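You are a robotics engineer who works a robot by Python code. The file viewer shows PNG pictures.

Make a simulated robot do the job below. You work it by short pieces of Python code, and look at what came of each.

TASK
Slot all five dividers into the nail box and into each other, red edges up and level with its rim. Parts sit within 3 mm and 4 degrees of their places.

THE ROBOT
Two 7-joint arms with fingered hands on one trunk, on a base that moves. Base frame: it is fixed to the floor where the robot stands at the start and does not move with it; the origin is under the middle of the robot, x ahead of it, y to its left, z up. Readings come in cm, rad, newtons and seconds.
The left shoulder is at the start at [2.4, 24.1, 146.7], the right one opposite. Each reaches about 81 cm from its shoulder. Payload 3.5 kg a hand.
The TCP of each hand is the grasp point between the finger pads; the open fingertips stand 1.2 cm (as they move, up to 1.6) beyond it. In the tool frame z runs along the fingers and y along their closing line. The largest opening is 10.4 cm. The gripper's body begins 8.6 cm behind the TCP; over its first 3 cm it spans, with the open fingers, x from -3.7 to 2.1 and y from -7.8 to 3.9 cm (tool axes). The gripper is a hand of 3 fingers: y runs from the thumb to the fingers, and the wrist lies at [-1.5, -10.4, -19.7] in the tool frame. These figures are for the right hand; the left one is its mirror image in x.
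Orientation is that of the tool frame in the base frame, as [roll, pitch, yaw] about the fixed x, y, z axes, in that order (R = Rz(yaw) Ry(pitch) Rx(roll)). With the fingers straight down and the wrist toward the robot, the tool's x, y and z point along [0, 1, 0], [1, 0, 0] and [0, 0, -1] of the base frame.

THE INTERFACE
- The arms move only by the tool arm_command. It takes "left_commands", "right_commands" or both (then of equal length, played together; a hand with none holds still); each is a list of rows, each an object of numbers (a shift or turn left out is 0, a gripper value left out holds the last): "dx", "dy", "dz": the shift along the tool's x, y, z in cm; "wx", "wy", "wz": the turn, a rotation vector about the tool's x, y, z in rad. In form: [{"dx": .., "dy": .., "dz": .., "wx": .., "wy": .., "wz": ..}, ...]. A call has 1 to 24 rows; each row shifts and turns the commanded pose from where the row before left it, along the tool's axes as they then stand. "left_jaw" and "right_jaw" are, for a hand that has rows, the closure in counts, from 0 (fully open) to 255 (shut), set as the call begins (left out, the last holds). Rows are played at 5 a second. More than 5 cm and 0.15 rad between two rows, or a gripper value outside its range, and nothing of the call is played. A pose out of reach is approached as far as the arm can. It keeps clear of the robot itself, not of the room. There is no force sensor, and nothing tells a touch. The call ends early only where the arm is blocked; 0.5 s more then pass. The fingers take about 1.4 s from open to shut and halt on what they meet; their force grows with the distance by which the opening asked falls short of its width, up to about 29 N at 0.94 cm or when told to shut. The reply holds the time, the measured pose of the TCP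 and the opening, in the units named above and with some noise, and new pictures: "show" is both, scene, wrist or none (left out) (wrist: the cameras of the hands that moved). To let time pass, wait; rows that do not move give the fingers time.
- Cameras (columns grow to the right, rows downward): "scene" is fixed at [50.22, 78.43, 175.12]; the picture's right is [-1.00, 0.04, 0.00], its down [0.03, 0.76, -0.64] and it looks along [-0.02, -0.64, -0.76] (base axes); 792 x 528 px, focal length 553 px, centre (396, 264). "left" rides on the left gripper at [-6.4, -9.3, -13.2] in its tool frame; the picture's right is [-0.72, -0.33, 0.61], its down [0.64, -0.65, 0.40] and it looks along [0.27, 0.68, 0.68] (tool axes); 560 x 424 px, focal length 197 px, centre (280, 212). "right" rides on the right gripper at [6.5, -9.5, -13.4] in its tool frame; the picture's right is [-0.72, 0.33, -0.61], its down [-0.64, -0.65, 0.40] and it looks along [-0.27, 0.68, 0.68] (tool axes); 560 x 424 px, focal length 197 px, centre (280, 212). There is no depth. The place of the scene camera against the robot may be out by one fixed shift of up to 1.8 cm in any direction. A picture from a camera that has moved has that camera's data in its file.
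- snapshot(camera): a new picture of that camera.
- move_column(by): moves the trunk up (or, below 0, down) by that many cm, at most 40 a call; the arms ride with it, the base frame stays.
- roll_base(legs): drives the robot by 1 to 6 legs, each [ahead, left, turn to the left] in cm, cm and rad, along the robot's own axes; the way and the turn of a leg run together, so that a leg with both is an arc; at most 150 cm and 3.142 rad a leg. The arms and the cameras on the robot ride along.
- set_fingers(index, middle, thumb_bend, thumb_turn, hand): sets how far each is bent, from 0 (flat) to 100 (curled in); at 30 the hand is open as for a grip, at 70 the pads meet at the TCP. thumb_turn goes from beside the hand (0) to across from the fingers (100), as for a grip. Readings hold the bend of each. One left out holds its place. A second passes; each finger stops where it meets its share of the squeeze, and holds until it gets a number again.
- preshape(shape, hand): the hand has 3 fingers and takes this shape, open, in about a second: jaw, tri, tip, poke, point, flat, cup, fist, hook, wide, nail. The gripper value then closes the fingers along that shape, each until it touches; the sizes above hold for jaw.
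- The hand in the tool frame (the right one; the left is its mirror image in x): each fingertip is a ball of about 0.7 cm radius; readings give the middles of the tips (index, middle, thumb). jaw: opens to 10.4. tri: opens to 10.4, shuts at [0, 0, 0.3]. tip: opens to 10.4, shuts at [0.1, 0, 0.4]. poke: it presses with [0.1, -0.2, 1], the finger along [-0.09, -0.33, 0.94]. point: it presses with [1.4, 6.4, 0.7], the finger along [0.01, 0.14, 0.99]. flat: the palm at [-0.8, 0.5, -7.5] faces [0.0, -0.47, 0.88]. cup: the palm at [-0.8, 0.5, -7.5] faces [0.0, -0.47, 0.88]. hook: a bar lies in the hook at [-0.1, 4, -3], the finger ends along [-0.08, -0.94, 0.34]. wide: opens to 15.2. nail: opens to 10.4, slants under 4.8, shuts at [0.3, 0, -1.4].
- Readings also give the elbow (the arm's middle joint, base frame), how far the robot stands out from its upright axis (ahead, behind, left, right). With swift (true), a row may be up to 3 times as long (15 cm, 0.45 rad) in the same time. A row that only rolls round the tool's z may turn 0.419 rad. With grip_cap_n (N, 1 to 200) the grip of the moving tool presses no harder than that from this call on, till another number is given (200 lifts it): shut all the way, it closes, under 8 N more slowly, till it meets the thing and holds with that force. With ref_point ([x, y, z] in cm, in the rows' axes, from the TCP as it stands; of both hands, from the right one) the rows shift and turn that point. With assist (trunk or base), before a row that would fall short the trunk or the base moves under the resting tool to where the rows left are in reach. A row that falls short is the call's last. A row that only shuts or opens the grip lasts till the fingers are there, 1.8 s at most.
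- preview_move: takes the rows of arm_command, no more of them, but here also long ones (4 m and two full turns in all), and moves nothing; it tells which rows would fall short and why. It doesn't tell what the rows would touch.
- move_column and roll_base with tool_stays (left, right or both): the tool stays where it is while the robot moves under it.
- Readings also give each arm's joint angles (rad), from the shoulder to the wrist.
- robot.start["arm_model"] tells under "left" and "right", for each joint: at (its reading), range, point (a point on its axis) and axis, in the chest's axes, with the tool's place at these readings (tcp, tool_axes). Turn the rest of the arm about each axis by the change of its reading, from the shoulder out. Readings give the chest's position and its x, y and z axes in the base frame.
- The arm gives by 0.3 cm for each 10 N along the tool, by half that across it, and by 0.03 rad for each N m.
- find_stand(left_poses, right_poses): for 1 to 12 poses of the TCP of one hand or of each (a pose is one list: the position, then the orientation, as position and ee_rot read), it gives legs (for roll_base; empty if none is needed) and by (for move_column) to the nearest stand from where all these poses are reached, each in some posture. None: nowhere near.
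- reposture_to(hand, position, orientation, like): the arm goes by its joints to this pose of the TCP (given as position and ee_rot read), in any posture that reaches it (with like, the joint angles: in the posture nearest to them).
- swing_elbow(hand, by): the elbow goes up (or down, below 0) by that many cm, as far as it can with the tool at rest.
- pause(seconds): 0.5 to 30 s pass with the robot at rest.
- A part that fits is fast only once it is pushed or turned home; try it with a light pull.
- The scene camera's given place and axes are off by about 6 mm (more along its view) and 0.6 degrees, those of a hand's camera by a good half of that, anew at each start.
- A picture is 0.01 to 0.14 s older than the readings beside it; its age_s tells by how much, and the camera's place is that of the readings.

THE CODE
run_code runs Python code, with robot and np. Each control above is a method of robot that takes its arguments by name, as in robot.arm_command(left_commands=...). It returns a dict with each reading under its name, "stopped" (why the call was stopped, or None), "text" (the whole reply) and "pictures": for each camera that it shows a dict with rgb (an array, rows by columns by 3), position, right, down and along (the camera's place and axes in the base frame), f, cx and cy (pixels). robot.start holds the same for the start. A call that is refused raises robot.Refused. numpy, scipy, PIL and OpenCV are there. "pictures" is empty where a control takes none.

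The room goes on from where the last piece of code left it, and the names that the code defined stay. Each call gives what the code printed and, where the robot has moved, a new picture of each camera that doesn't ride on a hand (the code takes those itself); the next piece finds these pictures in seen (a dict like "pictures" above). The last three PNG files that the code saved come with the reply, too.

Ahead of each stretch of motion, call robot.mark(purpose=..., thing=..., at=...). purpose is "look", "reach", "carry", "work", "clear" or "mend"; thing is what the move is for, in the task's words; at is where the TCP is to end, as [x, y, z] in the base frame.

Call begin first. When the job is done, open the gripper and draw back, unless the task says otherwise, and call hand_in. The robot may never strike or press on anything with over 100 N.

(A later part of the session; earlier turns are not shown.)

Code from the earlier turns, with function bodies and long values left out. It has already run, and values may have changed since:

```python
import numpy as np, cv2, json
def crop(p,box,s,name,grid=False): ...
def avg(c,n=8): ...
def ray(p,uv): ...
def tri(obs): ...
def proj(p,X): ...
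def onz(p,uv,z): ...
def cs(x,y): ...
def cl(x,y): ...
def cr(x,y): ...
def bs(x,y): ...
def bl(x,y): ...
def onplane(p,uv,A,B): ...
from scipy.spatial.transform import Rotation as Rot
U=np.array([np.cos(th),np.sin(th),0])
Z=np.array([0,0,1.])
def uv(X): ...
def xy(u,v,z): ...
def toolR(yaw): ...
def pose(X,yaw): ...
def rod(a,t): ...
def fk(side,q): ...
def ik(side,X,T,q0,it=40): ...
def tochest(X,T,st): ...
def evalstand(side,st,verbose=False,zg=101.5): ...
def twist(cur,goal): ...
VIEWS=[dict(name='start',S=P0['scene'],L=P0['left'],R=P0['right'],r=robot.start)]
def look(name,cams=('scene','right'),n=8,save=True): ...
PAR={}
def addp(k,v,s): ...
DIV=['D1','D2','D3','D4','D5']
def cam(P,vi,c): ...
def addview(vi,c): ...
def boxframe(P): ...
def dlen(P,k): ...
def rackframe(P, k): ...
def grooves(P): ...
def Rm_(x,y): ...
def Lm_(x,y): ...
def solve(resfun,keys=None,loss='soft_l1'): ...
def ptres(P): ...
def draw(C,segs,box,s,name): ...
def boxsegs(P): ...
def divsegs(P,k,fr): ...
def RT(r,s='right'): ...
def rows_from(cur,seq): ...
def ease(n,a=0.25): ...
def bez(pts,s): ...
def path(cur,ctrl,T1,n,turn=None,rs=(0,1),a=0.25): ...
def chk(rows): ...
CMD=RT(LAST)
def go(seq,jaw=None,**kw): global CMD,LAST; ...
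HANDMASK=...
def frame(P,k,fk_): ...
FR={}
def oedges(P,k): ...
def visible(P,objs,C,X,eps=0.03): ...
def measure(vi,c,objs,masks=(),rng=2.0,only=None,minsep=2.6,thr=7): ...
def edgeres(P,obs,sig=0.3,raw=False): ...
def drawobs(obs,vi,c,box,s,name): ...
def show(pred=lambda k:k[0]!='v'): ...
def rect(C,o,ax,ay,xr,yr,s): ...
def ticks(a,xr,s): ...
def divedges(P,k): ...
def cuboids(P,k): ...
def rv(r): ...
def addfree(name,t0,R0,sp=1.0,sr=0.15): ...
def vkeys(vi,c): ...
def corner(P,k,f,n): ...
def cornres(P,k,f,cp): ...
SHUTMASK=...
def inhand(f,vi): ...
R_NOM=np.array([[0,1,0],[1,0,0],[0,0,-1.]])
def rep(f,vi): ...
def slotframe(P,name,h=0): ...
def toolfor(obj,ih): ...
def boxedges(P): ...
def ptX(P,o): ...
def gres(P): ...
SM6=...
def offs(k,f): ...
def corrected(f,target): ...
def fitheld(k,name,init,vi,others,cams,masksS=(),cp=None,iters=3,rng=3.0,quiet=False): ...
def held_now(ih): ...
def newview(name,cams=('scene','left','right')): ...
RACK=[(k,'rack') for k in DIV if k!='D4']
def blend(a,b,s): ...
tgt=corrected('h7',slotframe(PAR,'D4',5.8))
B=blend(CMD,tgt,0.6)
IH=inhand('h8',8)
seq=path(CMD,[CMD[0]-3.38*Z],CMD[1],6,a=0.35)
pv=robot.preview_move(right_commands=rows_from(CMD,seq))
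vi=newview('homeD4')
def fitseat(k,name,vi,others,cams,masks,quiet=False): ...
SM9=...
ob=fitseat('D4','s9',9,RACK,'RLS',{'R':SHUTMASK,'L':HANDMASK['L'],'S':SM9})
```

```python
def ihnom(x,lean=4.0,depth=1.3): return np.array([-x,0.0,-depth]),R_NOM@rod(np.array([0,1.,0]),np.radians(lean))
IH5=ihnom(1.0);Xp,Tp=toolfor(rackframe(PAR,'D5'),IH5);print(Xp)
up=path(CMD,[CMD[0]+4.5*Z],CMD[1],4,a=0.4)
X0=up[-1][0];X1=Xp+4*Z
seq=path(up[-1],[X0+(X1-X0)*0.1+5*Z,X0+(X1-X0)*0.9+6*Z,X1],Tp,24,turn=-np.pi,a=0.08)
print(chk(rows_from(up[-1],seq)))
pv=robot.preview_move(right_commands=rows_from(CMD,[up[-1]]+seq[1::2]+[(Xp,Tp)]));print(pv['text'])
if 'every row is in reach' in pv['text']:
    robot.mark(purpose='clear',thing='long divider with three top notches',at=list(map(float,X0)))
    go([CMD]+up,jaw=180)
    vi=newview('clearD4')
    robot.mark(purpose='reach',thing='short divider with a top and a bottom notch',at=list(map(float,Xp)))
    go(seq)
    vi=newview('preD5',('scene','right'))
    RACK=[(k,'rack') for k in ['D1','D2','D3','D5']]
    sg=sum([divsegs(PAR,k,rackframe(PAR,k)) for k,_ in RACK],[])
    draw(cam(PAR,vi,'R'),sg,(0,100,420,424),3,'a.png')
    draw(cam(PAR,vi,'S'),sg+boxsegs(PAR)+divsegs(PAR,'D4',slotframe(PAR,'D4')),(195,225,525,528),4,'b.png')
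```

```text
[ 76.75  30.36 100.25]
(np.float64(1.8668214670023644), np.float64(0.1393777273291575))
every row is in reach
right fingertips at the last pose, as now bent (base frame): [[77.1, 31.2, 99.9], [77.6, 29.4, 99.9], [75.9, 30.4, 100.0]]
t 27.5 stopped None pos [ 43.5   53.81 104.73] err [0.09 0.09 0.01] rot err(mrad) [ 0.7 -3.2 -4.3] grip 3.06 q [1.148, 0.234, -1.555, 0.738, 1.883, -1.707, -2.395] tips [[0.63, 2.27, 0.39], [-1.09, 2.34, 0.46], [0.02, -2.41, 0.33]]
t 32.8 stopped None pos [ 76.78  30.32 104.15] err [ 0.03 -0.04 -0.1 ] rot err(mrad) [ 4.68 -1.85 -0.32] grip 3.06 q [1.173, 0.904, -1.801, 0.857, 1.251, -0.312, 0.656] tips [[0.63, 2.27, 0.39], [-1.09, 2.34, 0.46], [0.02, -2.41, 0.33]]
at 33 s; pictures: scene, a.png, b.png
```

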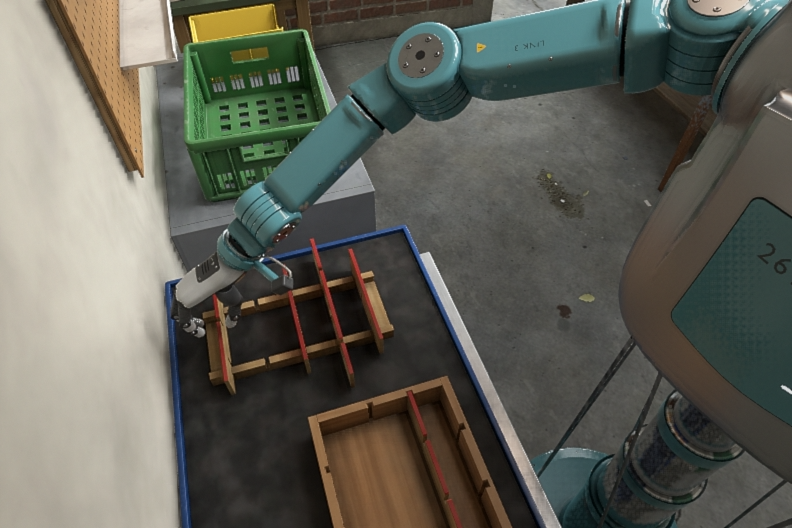

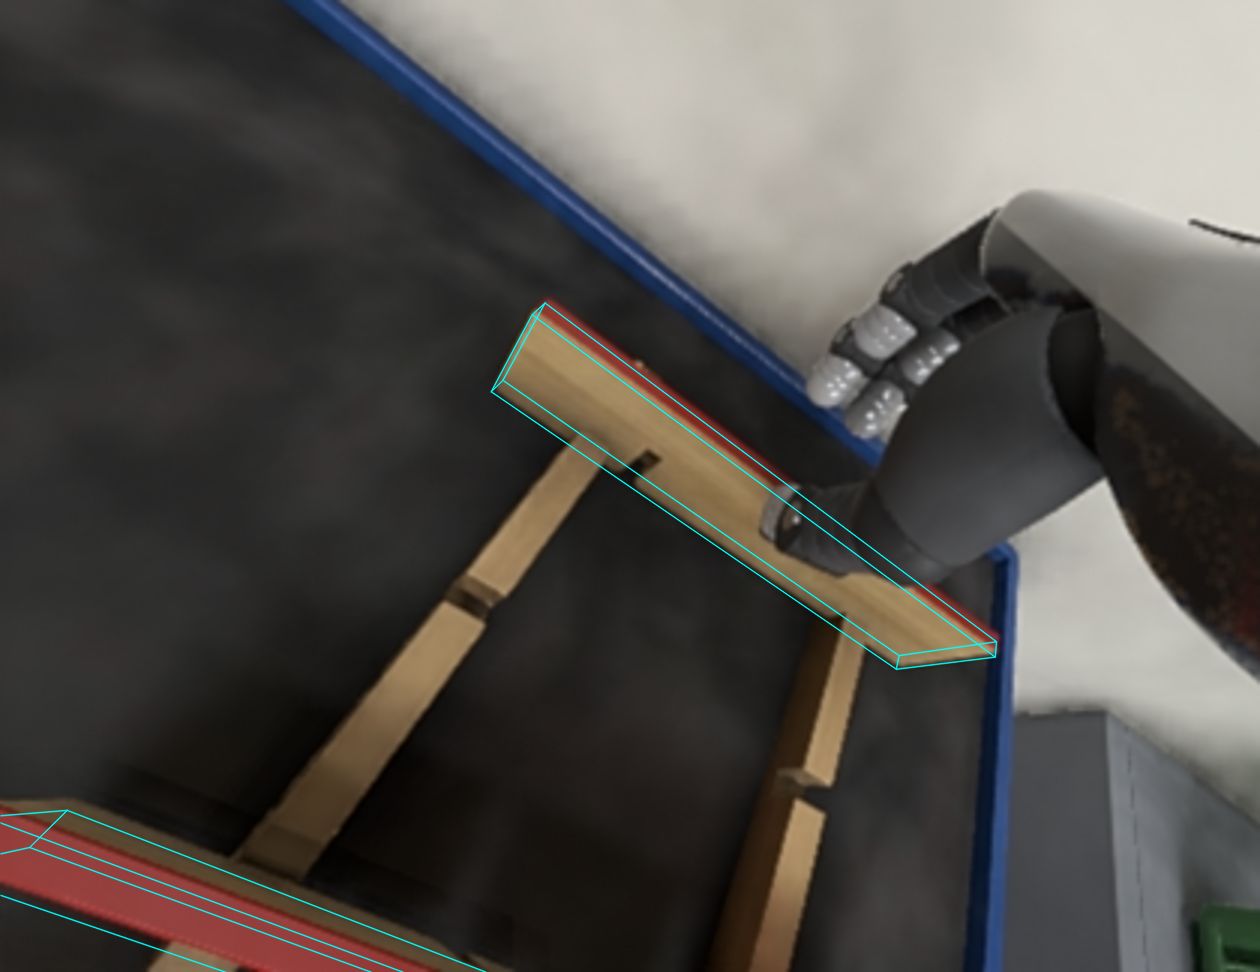

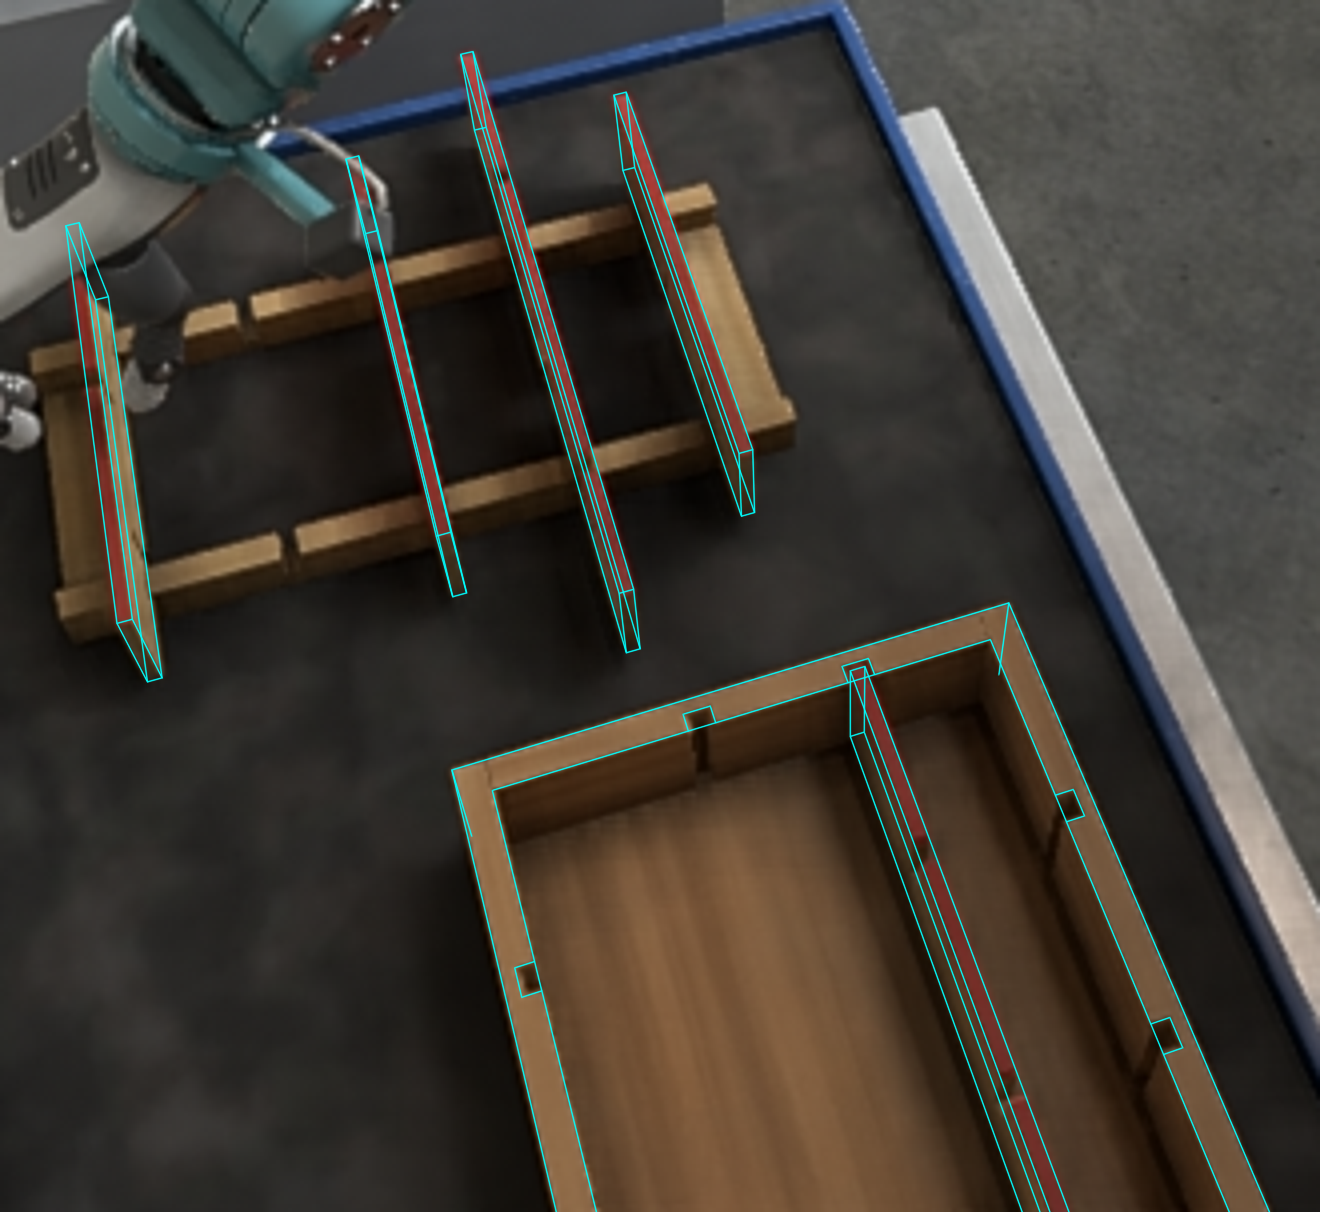

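```python
Xp=Xp+0.08*U
go(path(CMD,[Xp],Tp,4,a=0.4))
go([CMD],jaw=255)
robot.mark(purpose='carry',thing='short divider with a top and a bottom notch',at=list(map(float,toolfor(slotframe(PAR,'D5'),IH5)[0])))
go(path(CMD,[CMD[0]+7.0*Z],CMD[1],6,a=0.35))
vi=newview('liftD5',('scene','right'));print(vi)
fr=held_now(IH5)
draw(cam(PAR,vi,'R'),divsegs(PAR,'D5',fr),(100,120,400,380),4,'a.png')
```

```text
t 34.1 stopped None pos [ 76.82  30.49 100.16] err [-0.01  0.11 -0.09] rot err(mrad) [ 4.68 -1.85 -0.32] grip 3.06 q [1.044, 0.77, -1.71, 0.607, 1.541, -0.246, 0.318] tips [[0.63, 2.27, 0.39], [-1.09, 2.34, 0.46], [0.02, -2.41, 0.33]]
t 35.7 stopped None pos [ 76.82  30.44 100.15] err [-0.01  0.06 -0.1 ] rot err(mrad) [ 4.68 -1.85 -0.32] grip 0.02 q [1.044, 0.771, -1.712, 0.607, 1.539, -0.246, 0.319] tips [[0.56, 0.58, 0.37], [-1.11, 0.6, 0.31], [0.06, -0.9, 0.35]]
t 37.3 stopped None pos [ 76.88  30.46 107.2 ] err [ 0.05  0.08 -0.05] rot err(mrad) [ 4.68 -1.86 -2.32] grip 0.0 q [1.26, 0.97, -1.834, 0.977, 1.189, -0.375, 0.726] tips [[0.56, 0.58, 0.37], [-1.22, 0.64, 0.34], [-0.04, -0.9, 0.24]]
12
at 37 s; pictures: scene, a.png
```

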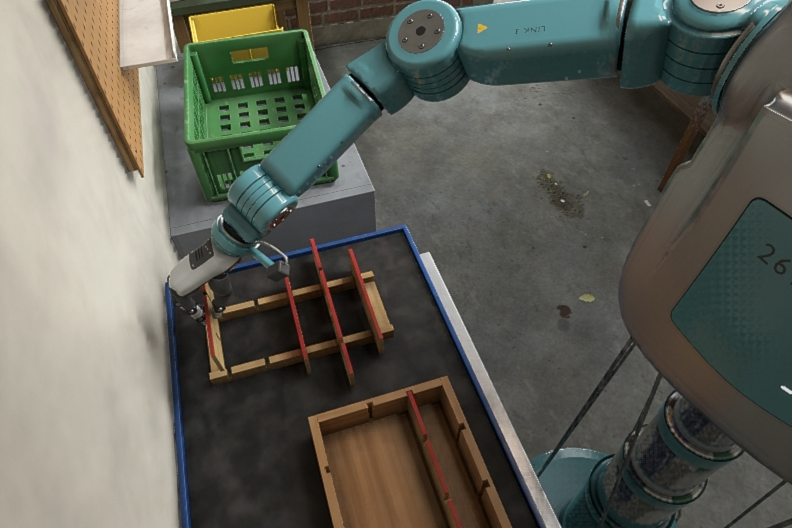

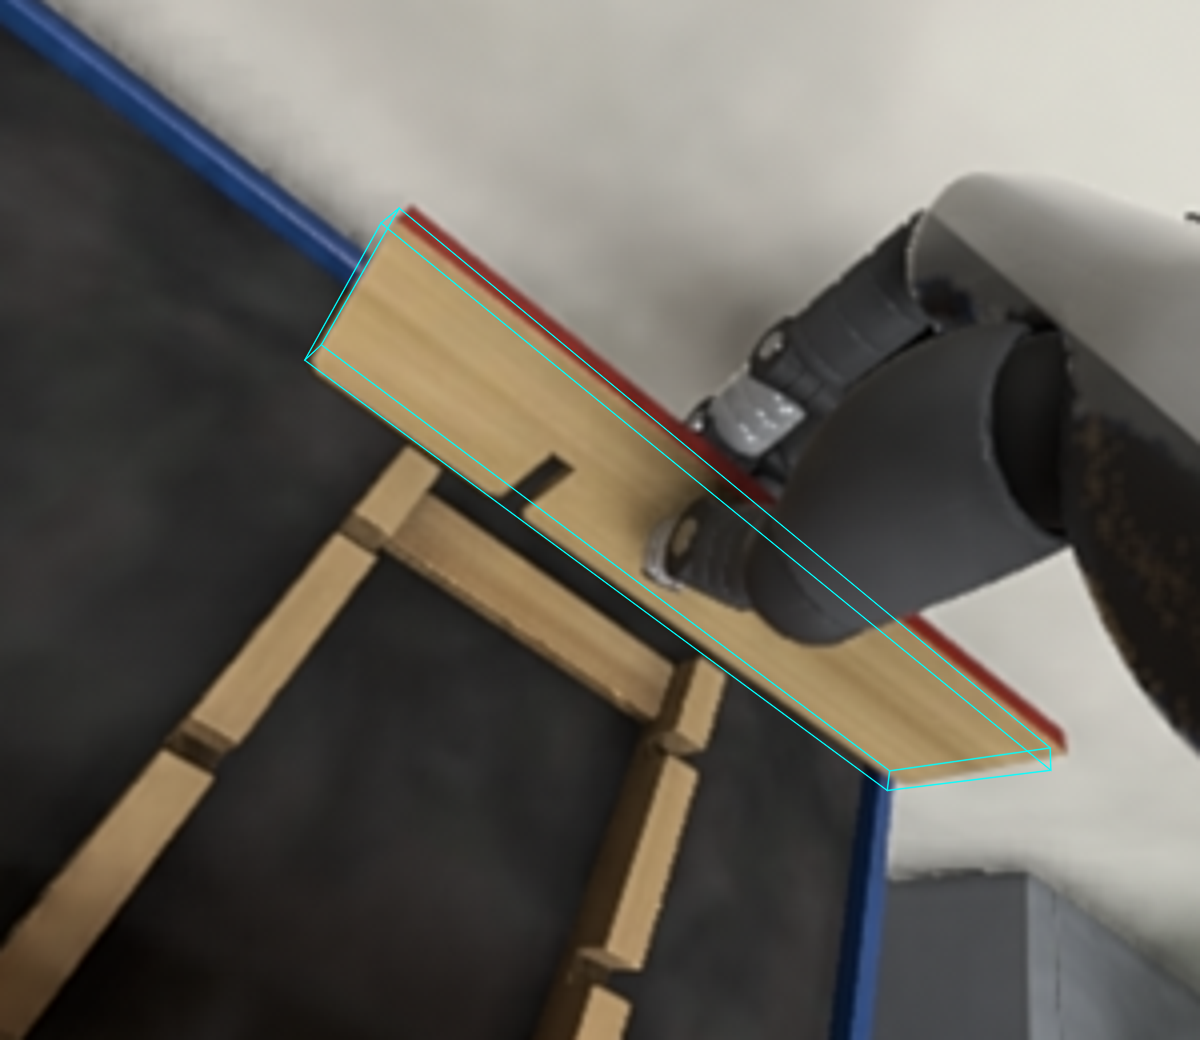

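```python
cp=[(vi,'R','+',(100+404/4,120+212/4)),(vi,'R','+bn',(100+311/4,120+366/4)),(vi,'R','-',(100+1066/4,120+742/4)),(vi,'R','-bn',(100+893/4,120+782/4))]
OTH=[(k,'rack') for k in ['D1','D2','D3']]+[('D4','slotD4')]
ob=fitheld('D5','h12',fr,vi,OTH,'R',cp=cp,rng=2)
IH=inhand('h12',vi)
X1,T1=toolfor(slotframe(PAR,'D5',6.3),IH);X0=CMD[0]
seq=path(CMD,[X0+(X1-X0)*0.25+3*Z,X0+(X1-X0)*0.9+4*Z,X1],T1,18,turn=np.pi/2,a=0.25)
rows=rows_from(CMD,seq);print(chk(rows))
pv=robot.preview_move(right_commands=rows);print(pv['text'])
drawobs(ob,vi,'R',(100,120,400,380),4,'a.png')
```

```text
n 175 median res 0.043770580735532194 sd [0.04 0.04 0.06 0.32 0.25 0.28]
h12 off (normal,length,up) [-35.54 -20.98   7.01] rot deg [  1.88   1.98 -89.54] bottom ends [array([-25.98, -20.69,   1.94]), array([-45.11, -20.84,   1.96])]
h12 in hand t [-1.11  0.21 -1.55] rot(deg, about normal/length/up) [-0.26  7.02  1.12]
(np.float64(2.814565282635637), np.float64(0.10582016093380166))
every row is in reach
right fingertips at the last pose, as now bent (base frame): [[45.4, 57.7, 106.2], [47.1, 58.3, 106.2], [46.3, 56.5, 106.1]]
at 37 s; pictures: scene, a.png
```

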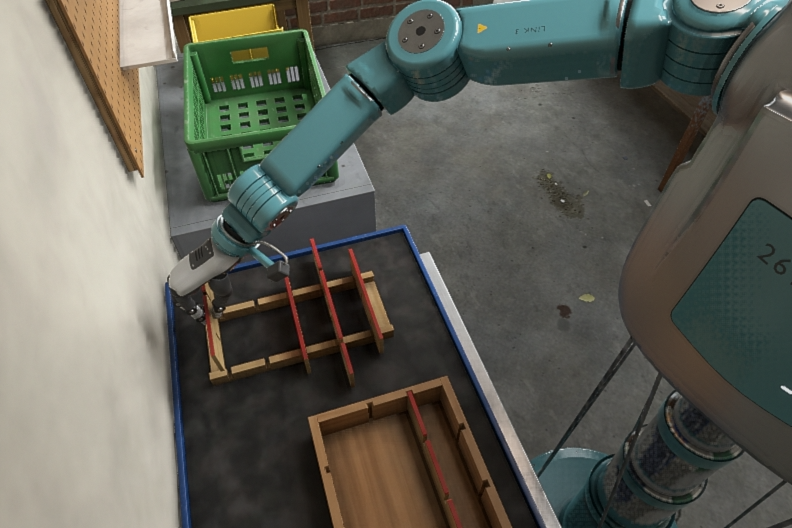

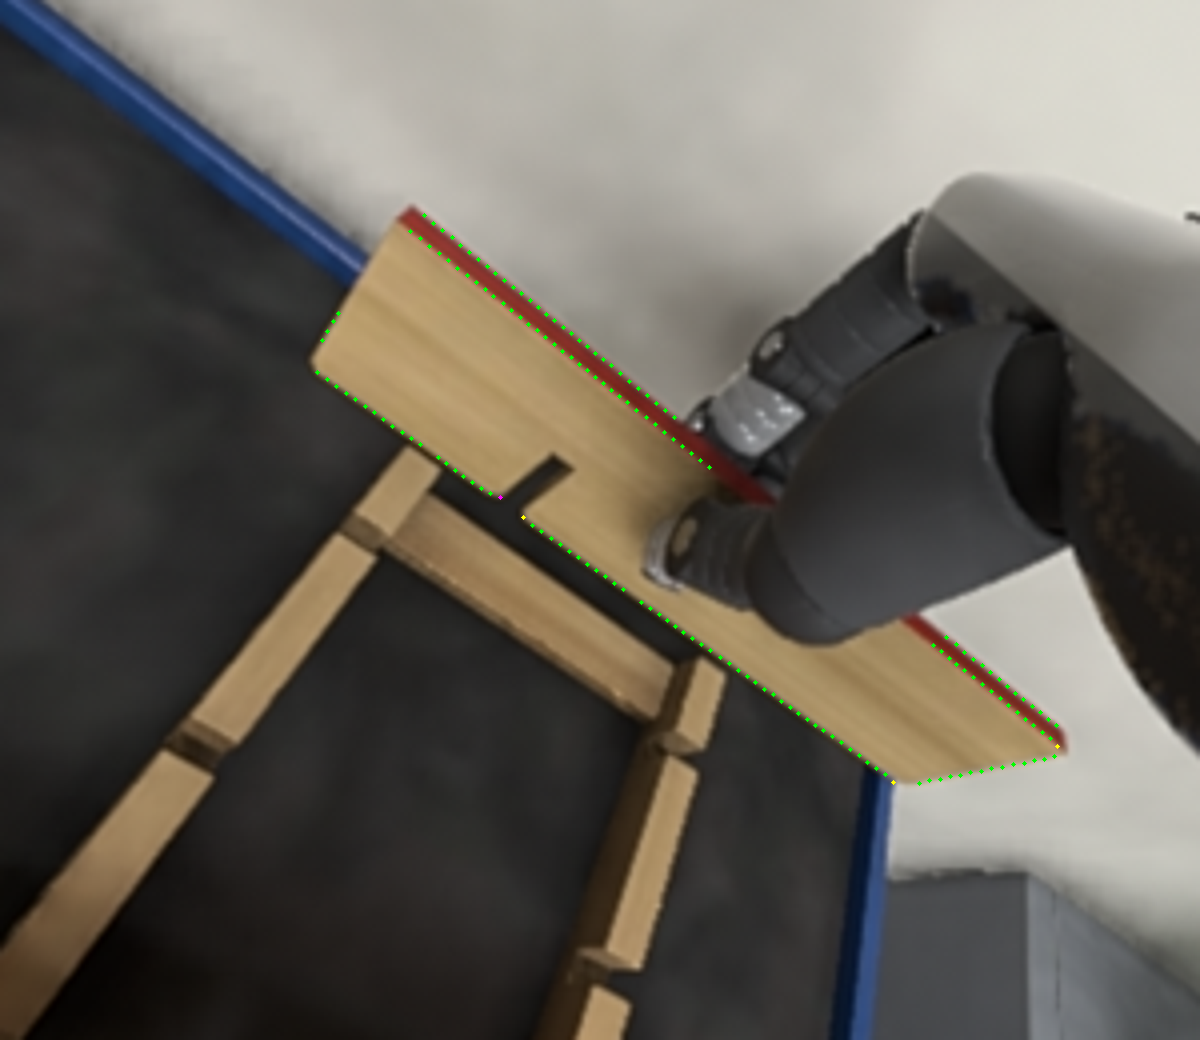

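```python
go(seq)
vi=newview('hoverD5');print(vi)
fr=held_now(IH)
sg=boxsegs(PAR)+divsegs(PAR,'D5',fr)+divsegs(PAR,'D4',slotframe(PAR,'D4'))
draw(cam(PAR,vi,'R'),sg,(0,60,440,424),3,'a.png');draw(cam(PAR,vi,'S'),sg,(300,360,530,528),5,'b.png');draw(cam(PAR,vi,'L'),sg,(420,0,560,150),6,'c.png')
```

```text
t 41.3 stopped None pos [ 46.06  57.39 106.59] err [0.   0.08 0.1 ] rot err(mrad) [ 7.79  2.35 -1.05] grip 0.0 q [1.196, 0.757, -1.737, 1.518, 1.939, -0.492, -0.89] tips [[0.54, 0.44, 0.51], [-1.02, 0.62, 0.38], [-0.04, -0.9, 0.24]]
13
at 41 s; pictures: scene, a.png, b.png, c.png
```

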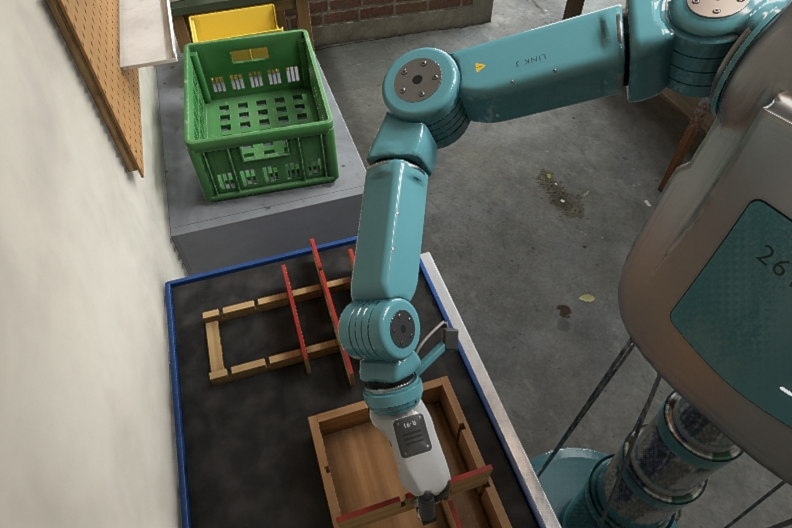

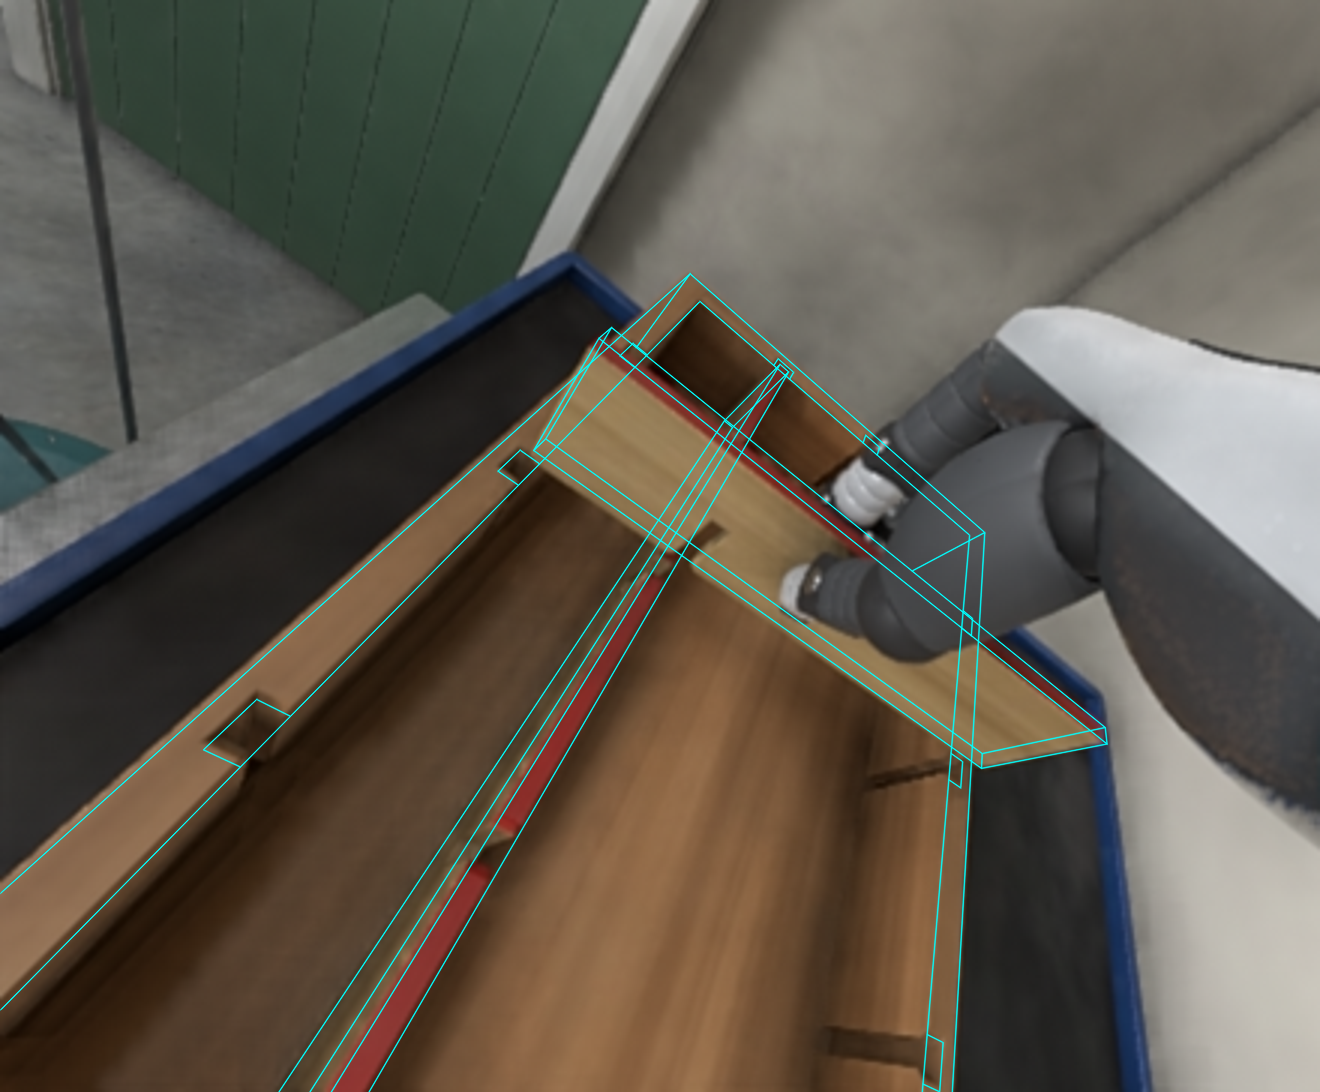

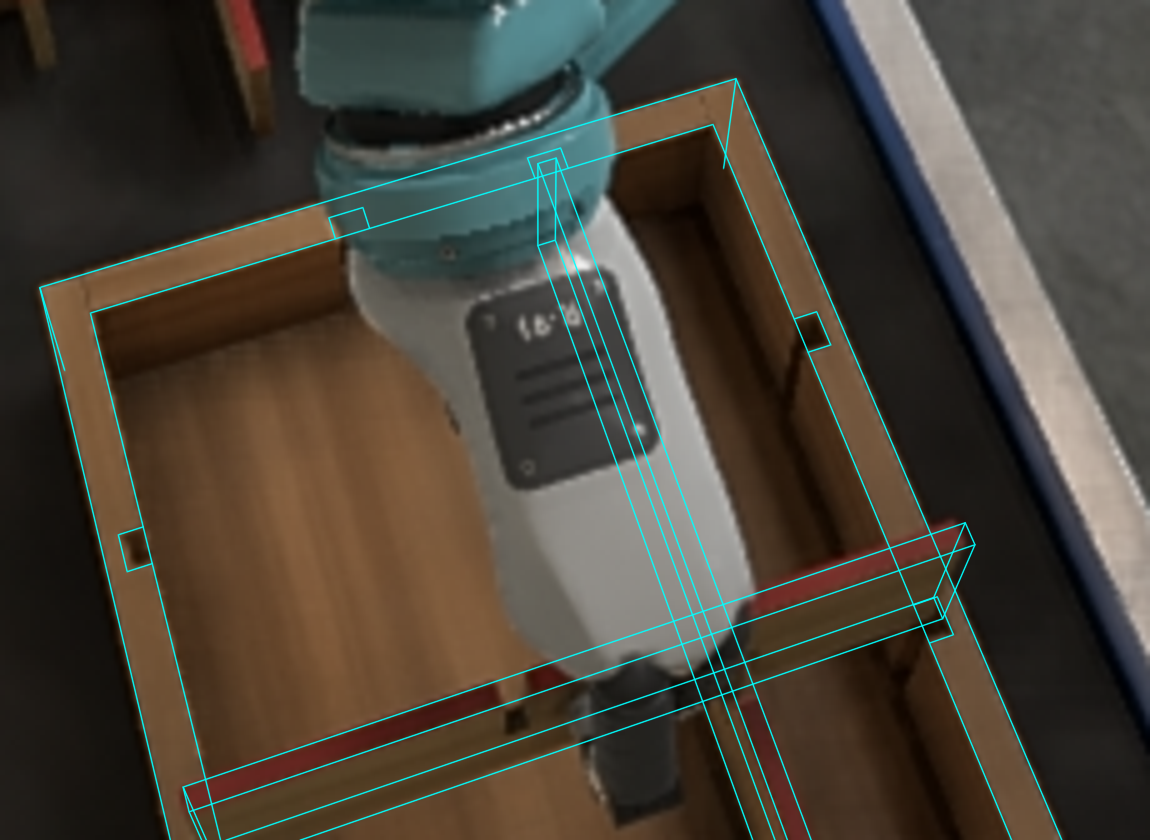

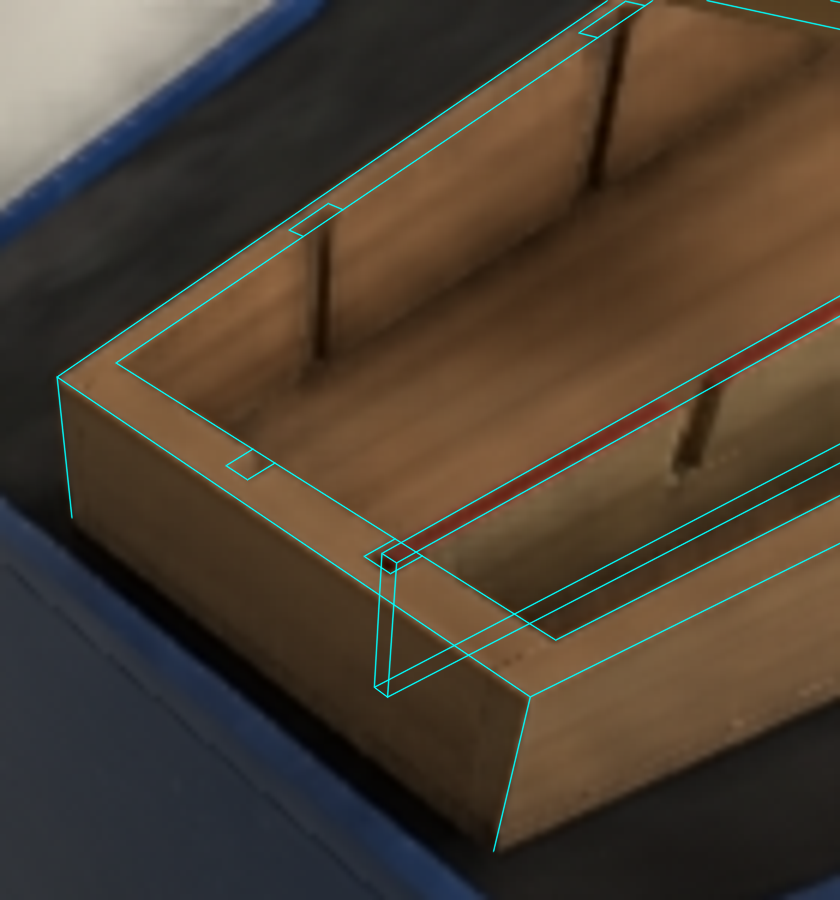

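```python
SM13=[np.array([(335,200),(440,200),(425,400),(440,430),(453,480),(450,495),(438,505),(440,528),(412,528),(398,490),(385,440),(360,410),(335,350)])]
cp=[(vi,'R','+',(603/3,60+343/3)),(vi,'R','+bn',(529/3,60+460/3)),(vi,'R','-',(1104/3,60+734/3)),(vi,'R','-bn',(981/3,60+770/3)),(vi,'S','+',(300+958/5,360+528/5)),(vi,'S','-',(300+180/5,360+803/5))]
ob=fitheld('D5','h13',fr,vi,OTH,'RS',SM13,cp=cp,rng=2)
show(lambda k:k in vkeys(vi,'R'))
drawobs(ob,vi,'R',(0,60,440,424),3,'a.png');drawobs(ob,vi,'S',(300,360,530,528),5,'b.png')
sg=boxsegs(PAR)+divsegs(PAR,'D5',FR['h13'](PAR))
draw(cam(PAR,vi,'R'),sg,(140,150,380,340),6,'c.png')
```

```text
n 244 median res 0.12704535490023788 sd [0.01 0.02 0.02 0.09 0.13 0.06]
h13 off (normal,length,up) [-0.05 -0.1   6.2 ] rot deg [-0.5  -0.76  0.57] bottom ends [array([-0.07,  9.42,  1.05]), array([ 0.12, -9.71,  1.22])]
h13 in hand t [-1.19  0.07 -1.37] rot(deg, about normal/length/up) [-0.72  6.72  1.79]
v13Rt0=0.0223±0.000, v13Rr0=0.0006±0.000, v13Rt1=0.1407±0.000, v13Rr1=0.0003±0.000, v13Rt2=0.0334±0.000, v13Rr2=0.0007±0.000
at 41 s; pictures: a.png, b.png, c.png
```

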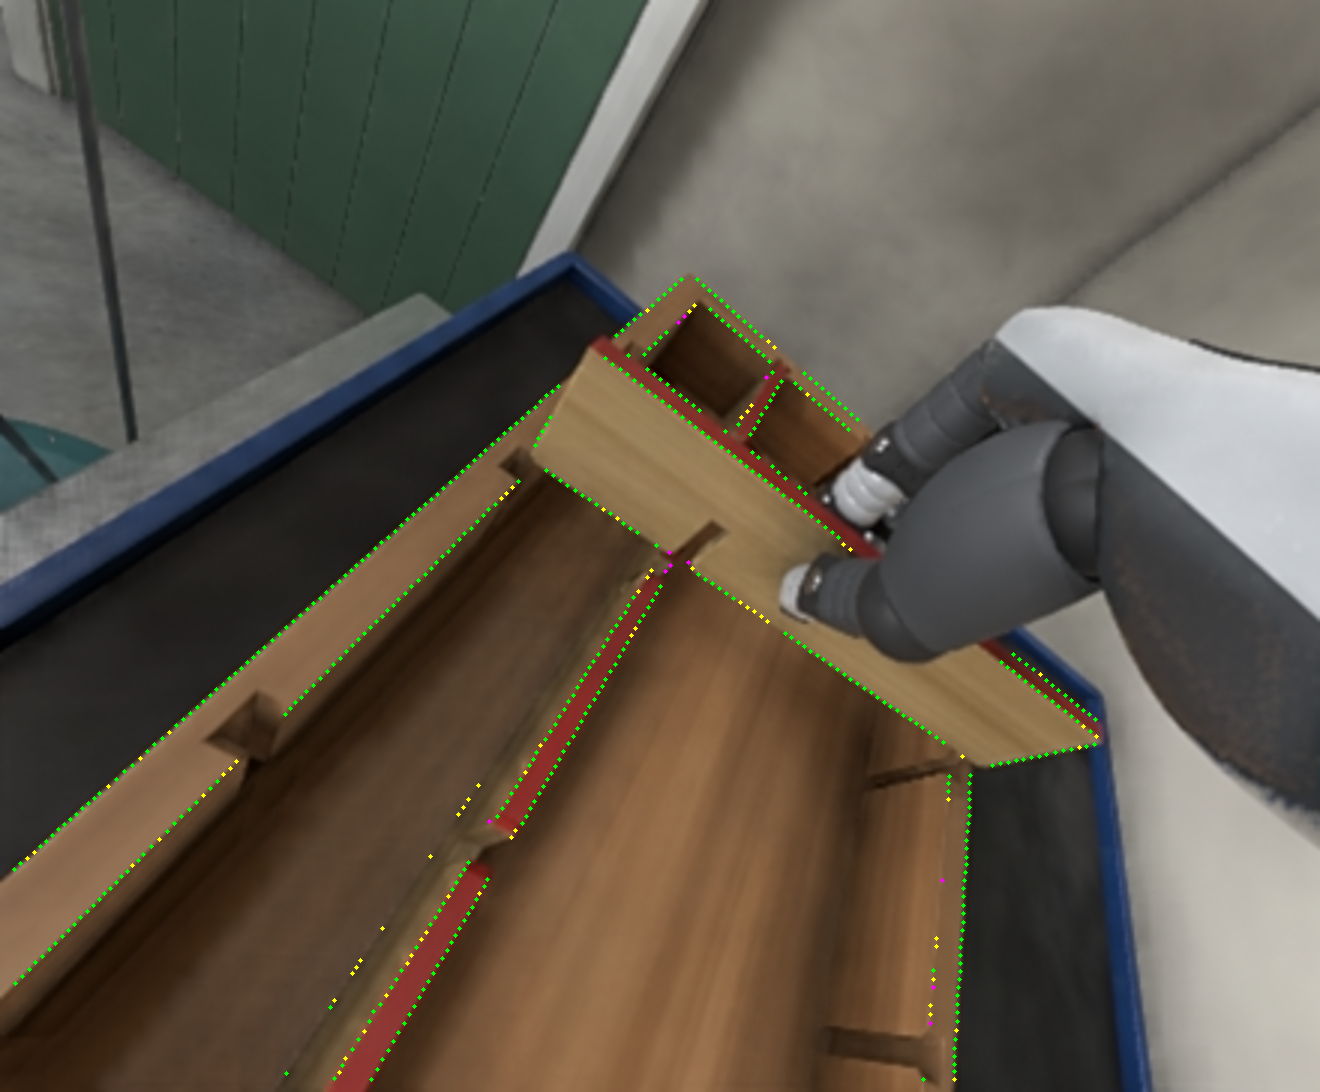

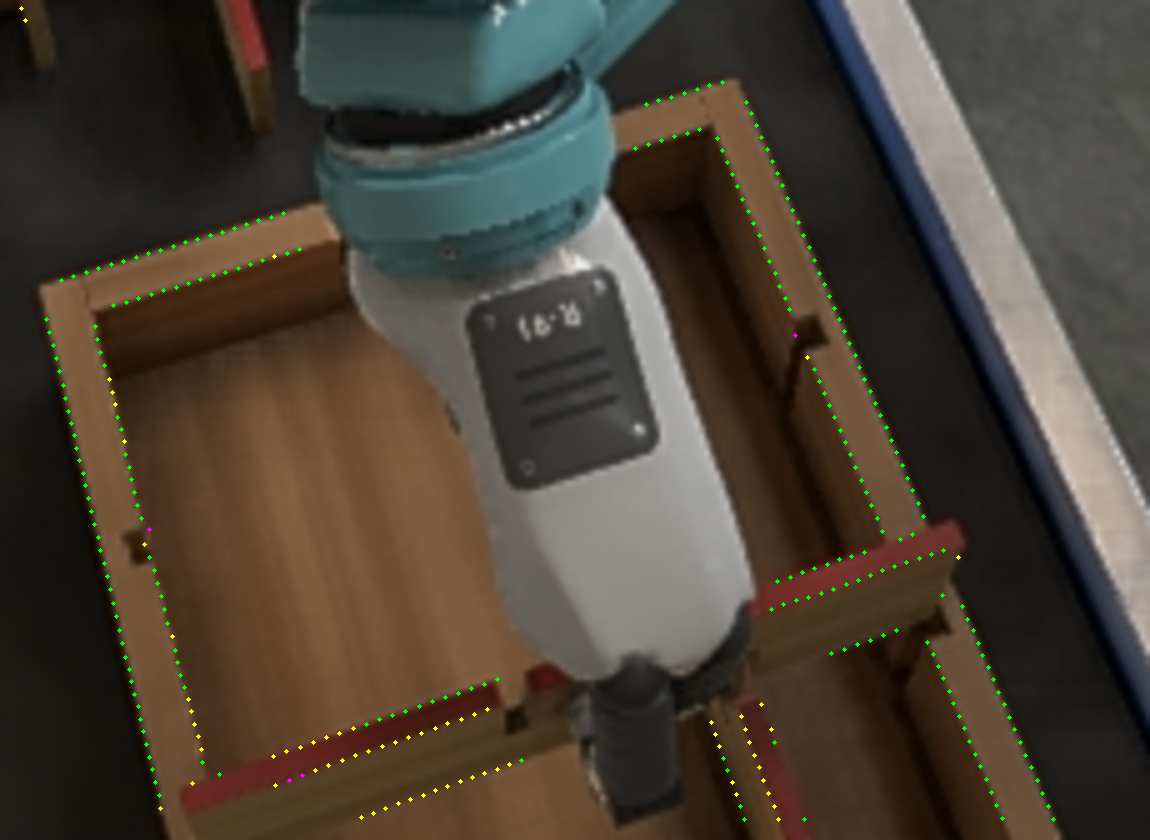

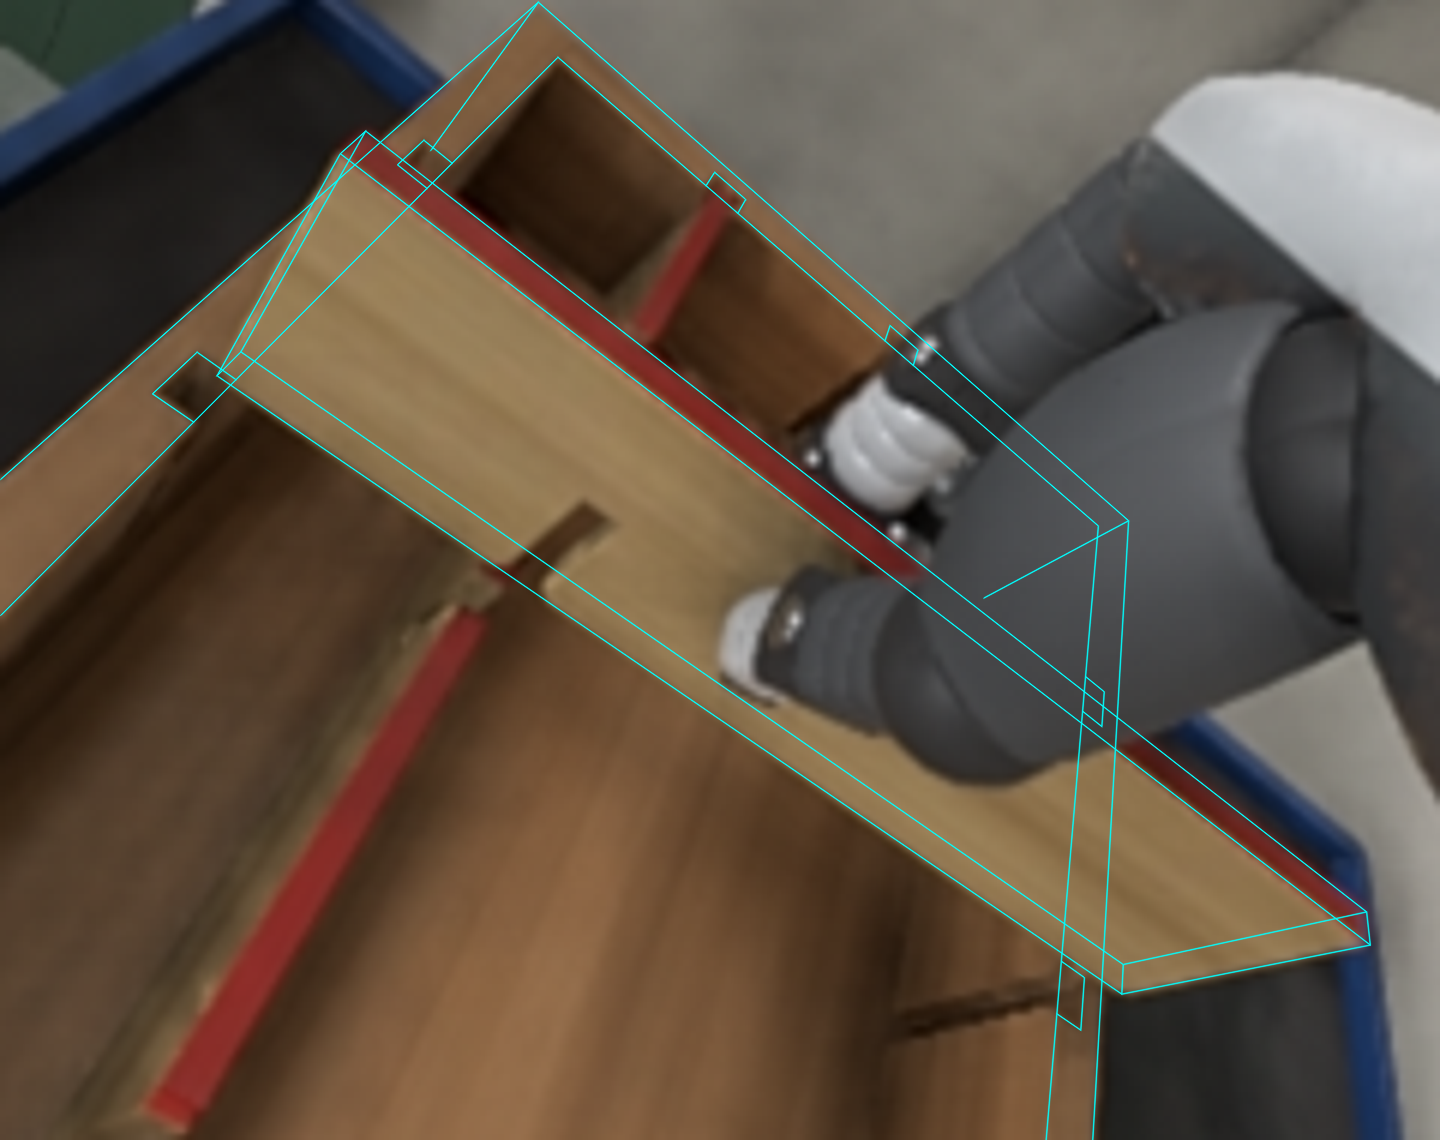

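```python
def enter(k,f,hs=(5.75,5.4,5.05,4.6,4.1,3.6,3.2)):
    go([corrected(f,slotframe(PAR,k,h)) for h in hs])
IH=inhand('h13',13)
enter('D5','h13')
vi=newview('inD5',('scene','right'));print(vi)
SM14=[SM13[0]+[0,4]]
ob=fitheld('D5','h14',held_now(IH),vi,OTH,'RS',SM14,rng=2.5)
drawobs(ob,vi,'R',(0,60,440,424),3,'a.png');drawobs(ob,vi,'S',(300,360,530,528),4,'b.png')
```

```text
t 43.0 stopped None pos [ 45.93  57.37 103.52] err [-0.01  0.06  0.02] rot err(mrad) [ 4.51 -3.07  3.02] grip 0.0 q [1.145, 0.707, -1.749, 1.429, 1.974, -0.469, -0.955] tips [[0.54, 0.44, 0.51], [-1.02, 0.62, 0.38], [0.07, -0.94, 0.26]]
14
n 163 median res 0.33544815400128747 sd [0.01 0.02 0.02 0.11 0.18 0.07]
h14 off (normal,length,up) [ 0.02 -0.03  2.94] rot deg [-1.21 -0.08  0.63] bottom ends [array([-0.07,  9.42, -2.32]), array([ 0.14, -9.7 , -1.92])]
h14 in hand t [-1.25  0.08 -1.18] rot(deg, about normal/length/up) [-1.66  6.36  2.23]
at 43 s; pictures: scene, a.png, b.png
```

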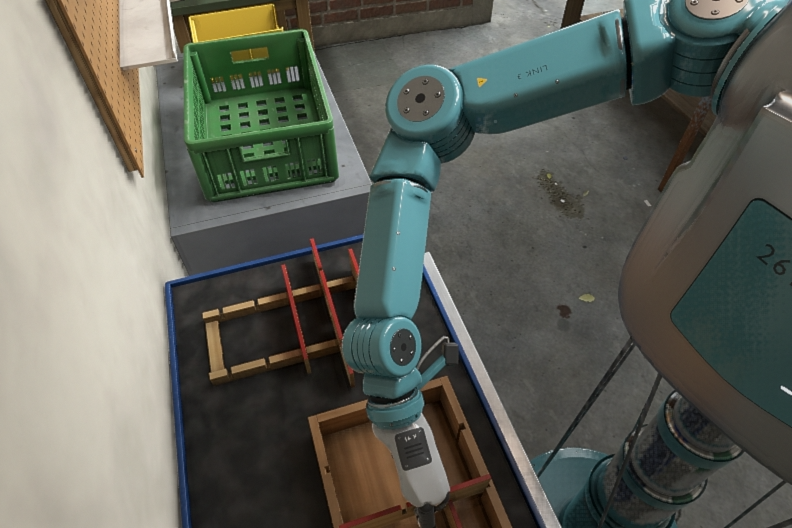

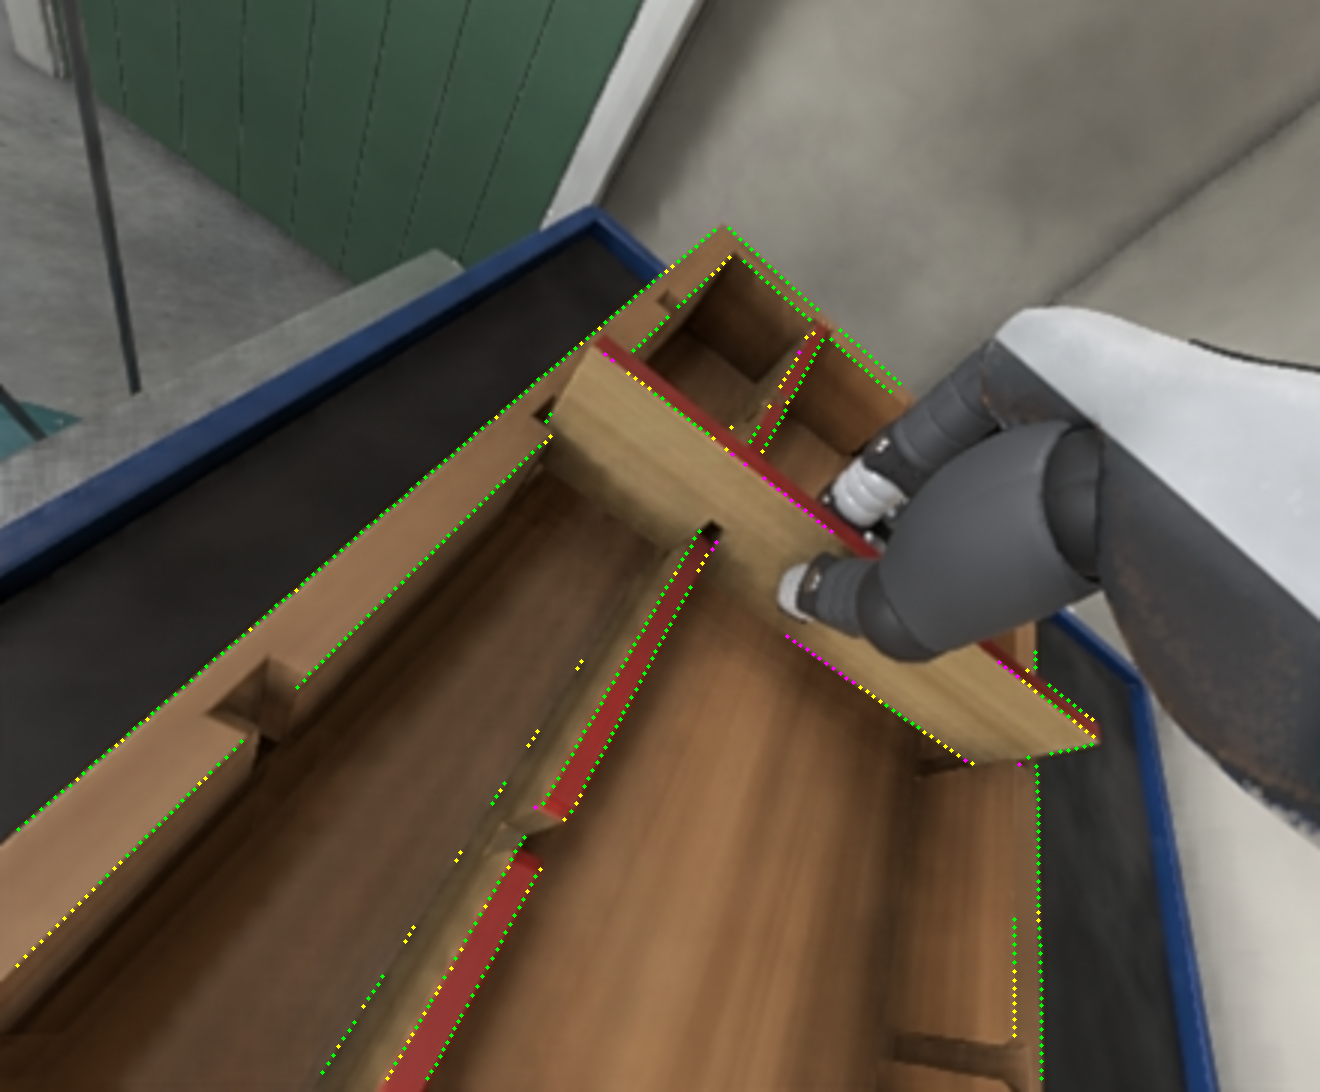

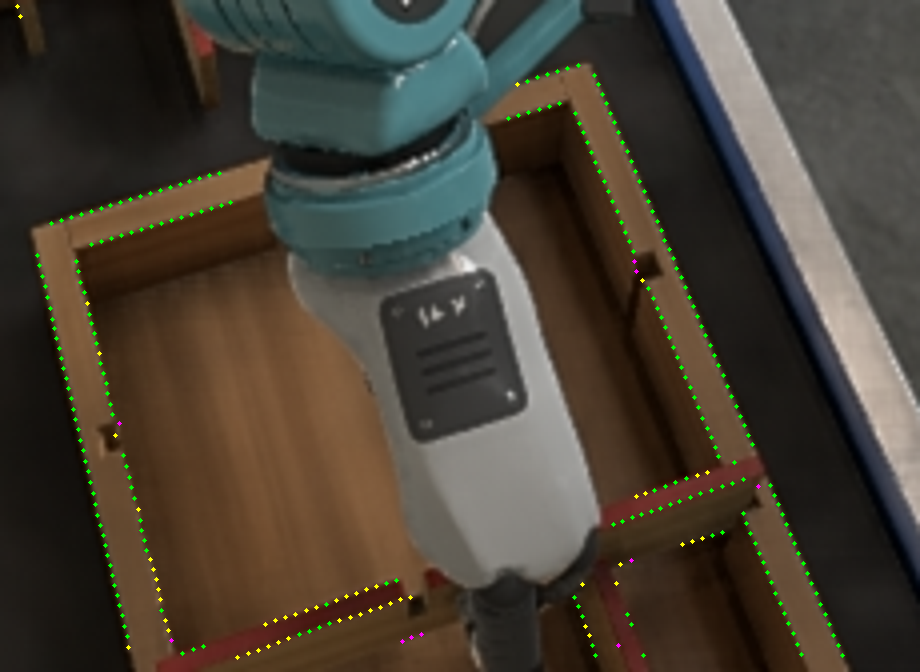

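```python
seq=path(CMD,[CMD[0]-3.32*Z],CMD[1],6,a=0.35)
robot.mark(purpose='work',thing='short divider with a top and a bottom notch',at=list(map(float,seq[-1][0])))
go(seq)
vi=newview('homeD5',('scene','right'));print(vi)
SM15=[SM13[0]+[0,14],SM13[0]+[2,20]]
ob=fitseat('D5','s15',vi,OTH,'RS',{'R':SHUTMASK,'S':SM15})
crop(VIEWS[vi]['R'],(0,40,440,424),3,'a.png');drawobs(ob,vi,'R',(130,100,400,340),5,'b.png')
```

```text
t 44.4 stopped None pos [ 46.03  57.41 100.33] err [0.09 0.1  0.15] rot err(mrad) [ 8.13 -1.1  -1.03] grip 0.0 q [1.047, 0.661, -1.686, 1.325, 2.007, -0.476, -1.066] tips [[0.54, 0.44, 0.51], [-1.0, 0.67, 0.26], [0.07, -0.94, 0.26]]
15
D5 n 110 top ends vs slot [array([0.01, 9.75, 0.08]), array([ 0.06, -9.75,  0.09])]
at 44 s; pictures: scene, a.png, b.png
```

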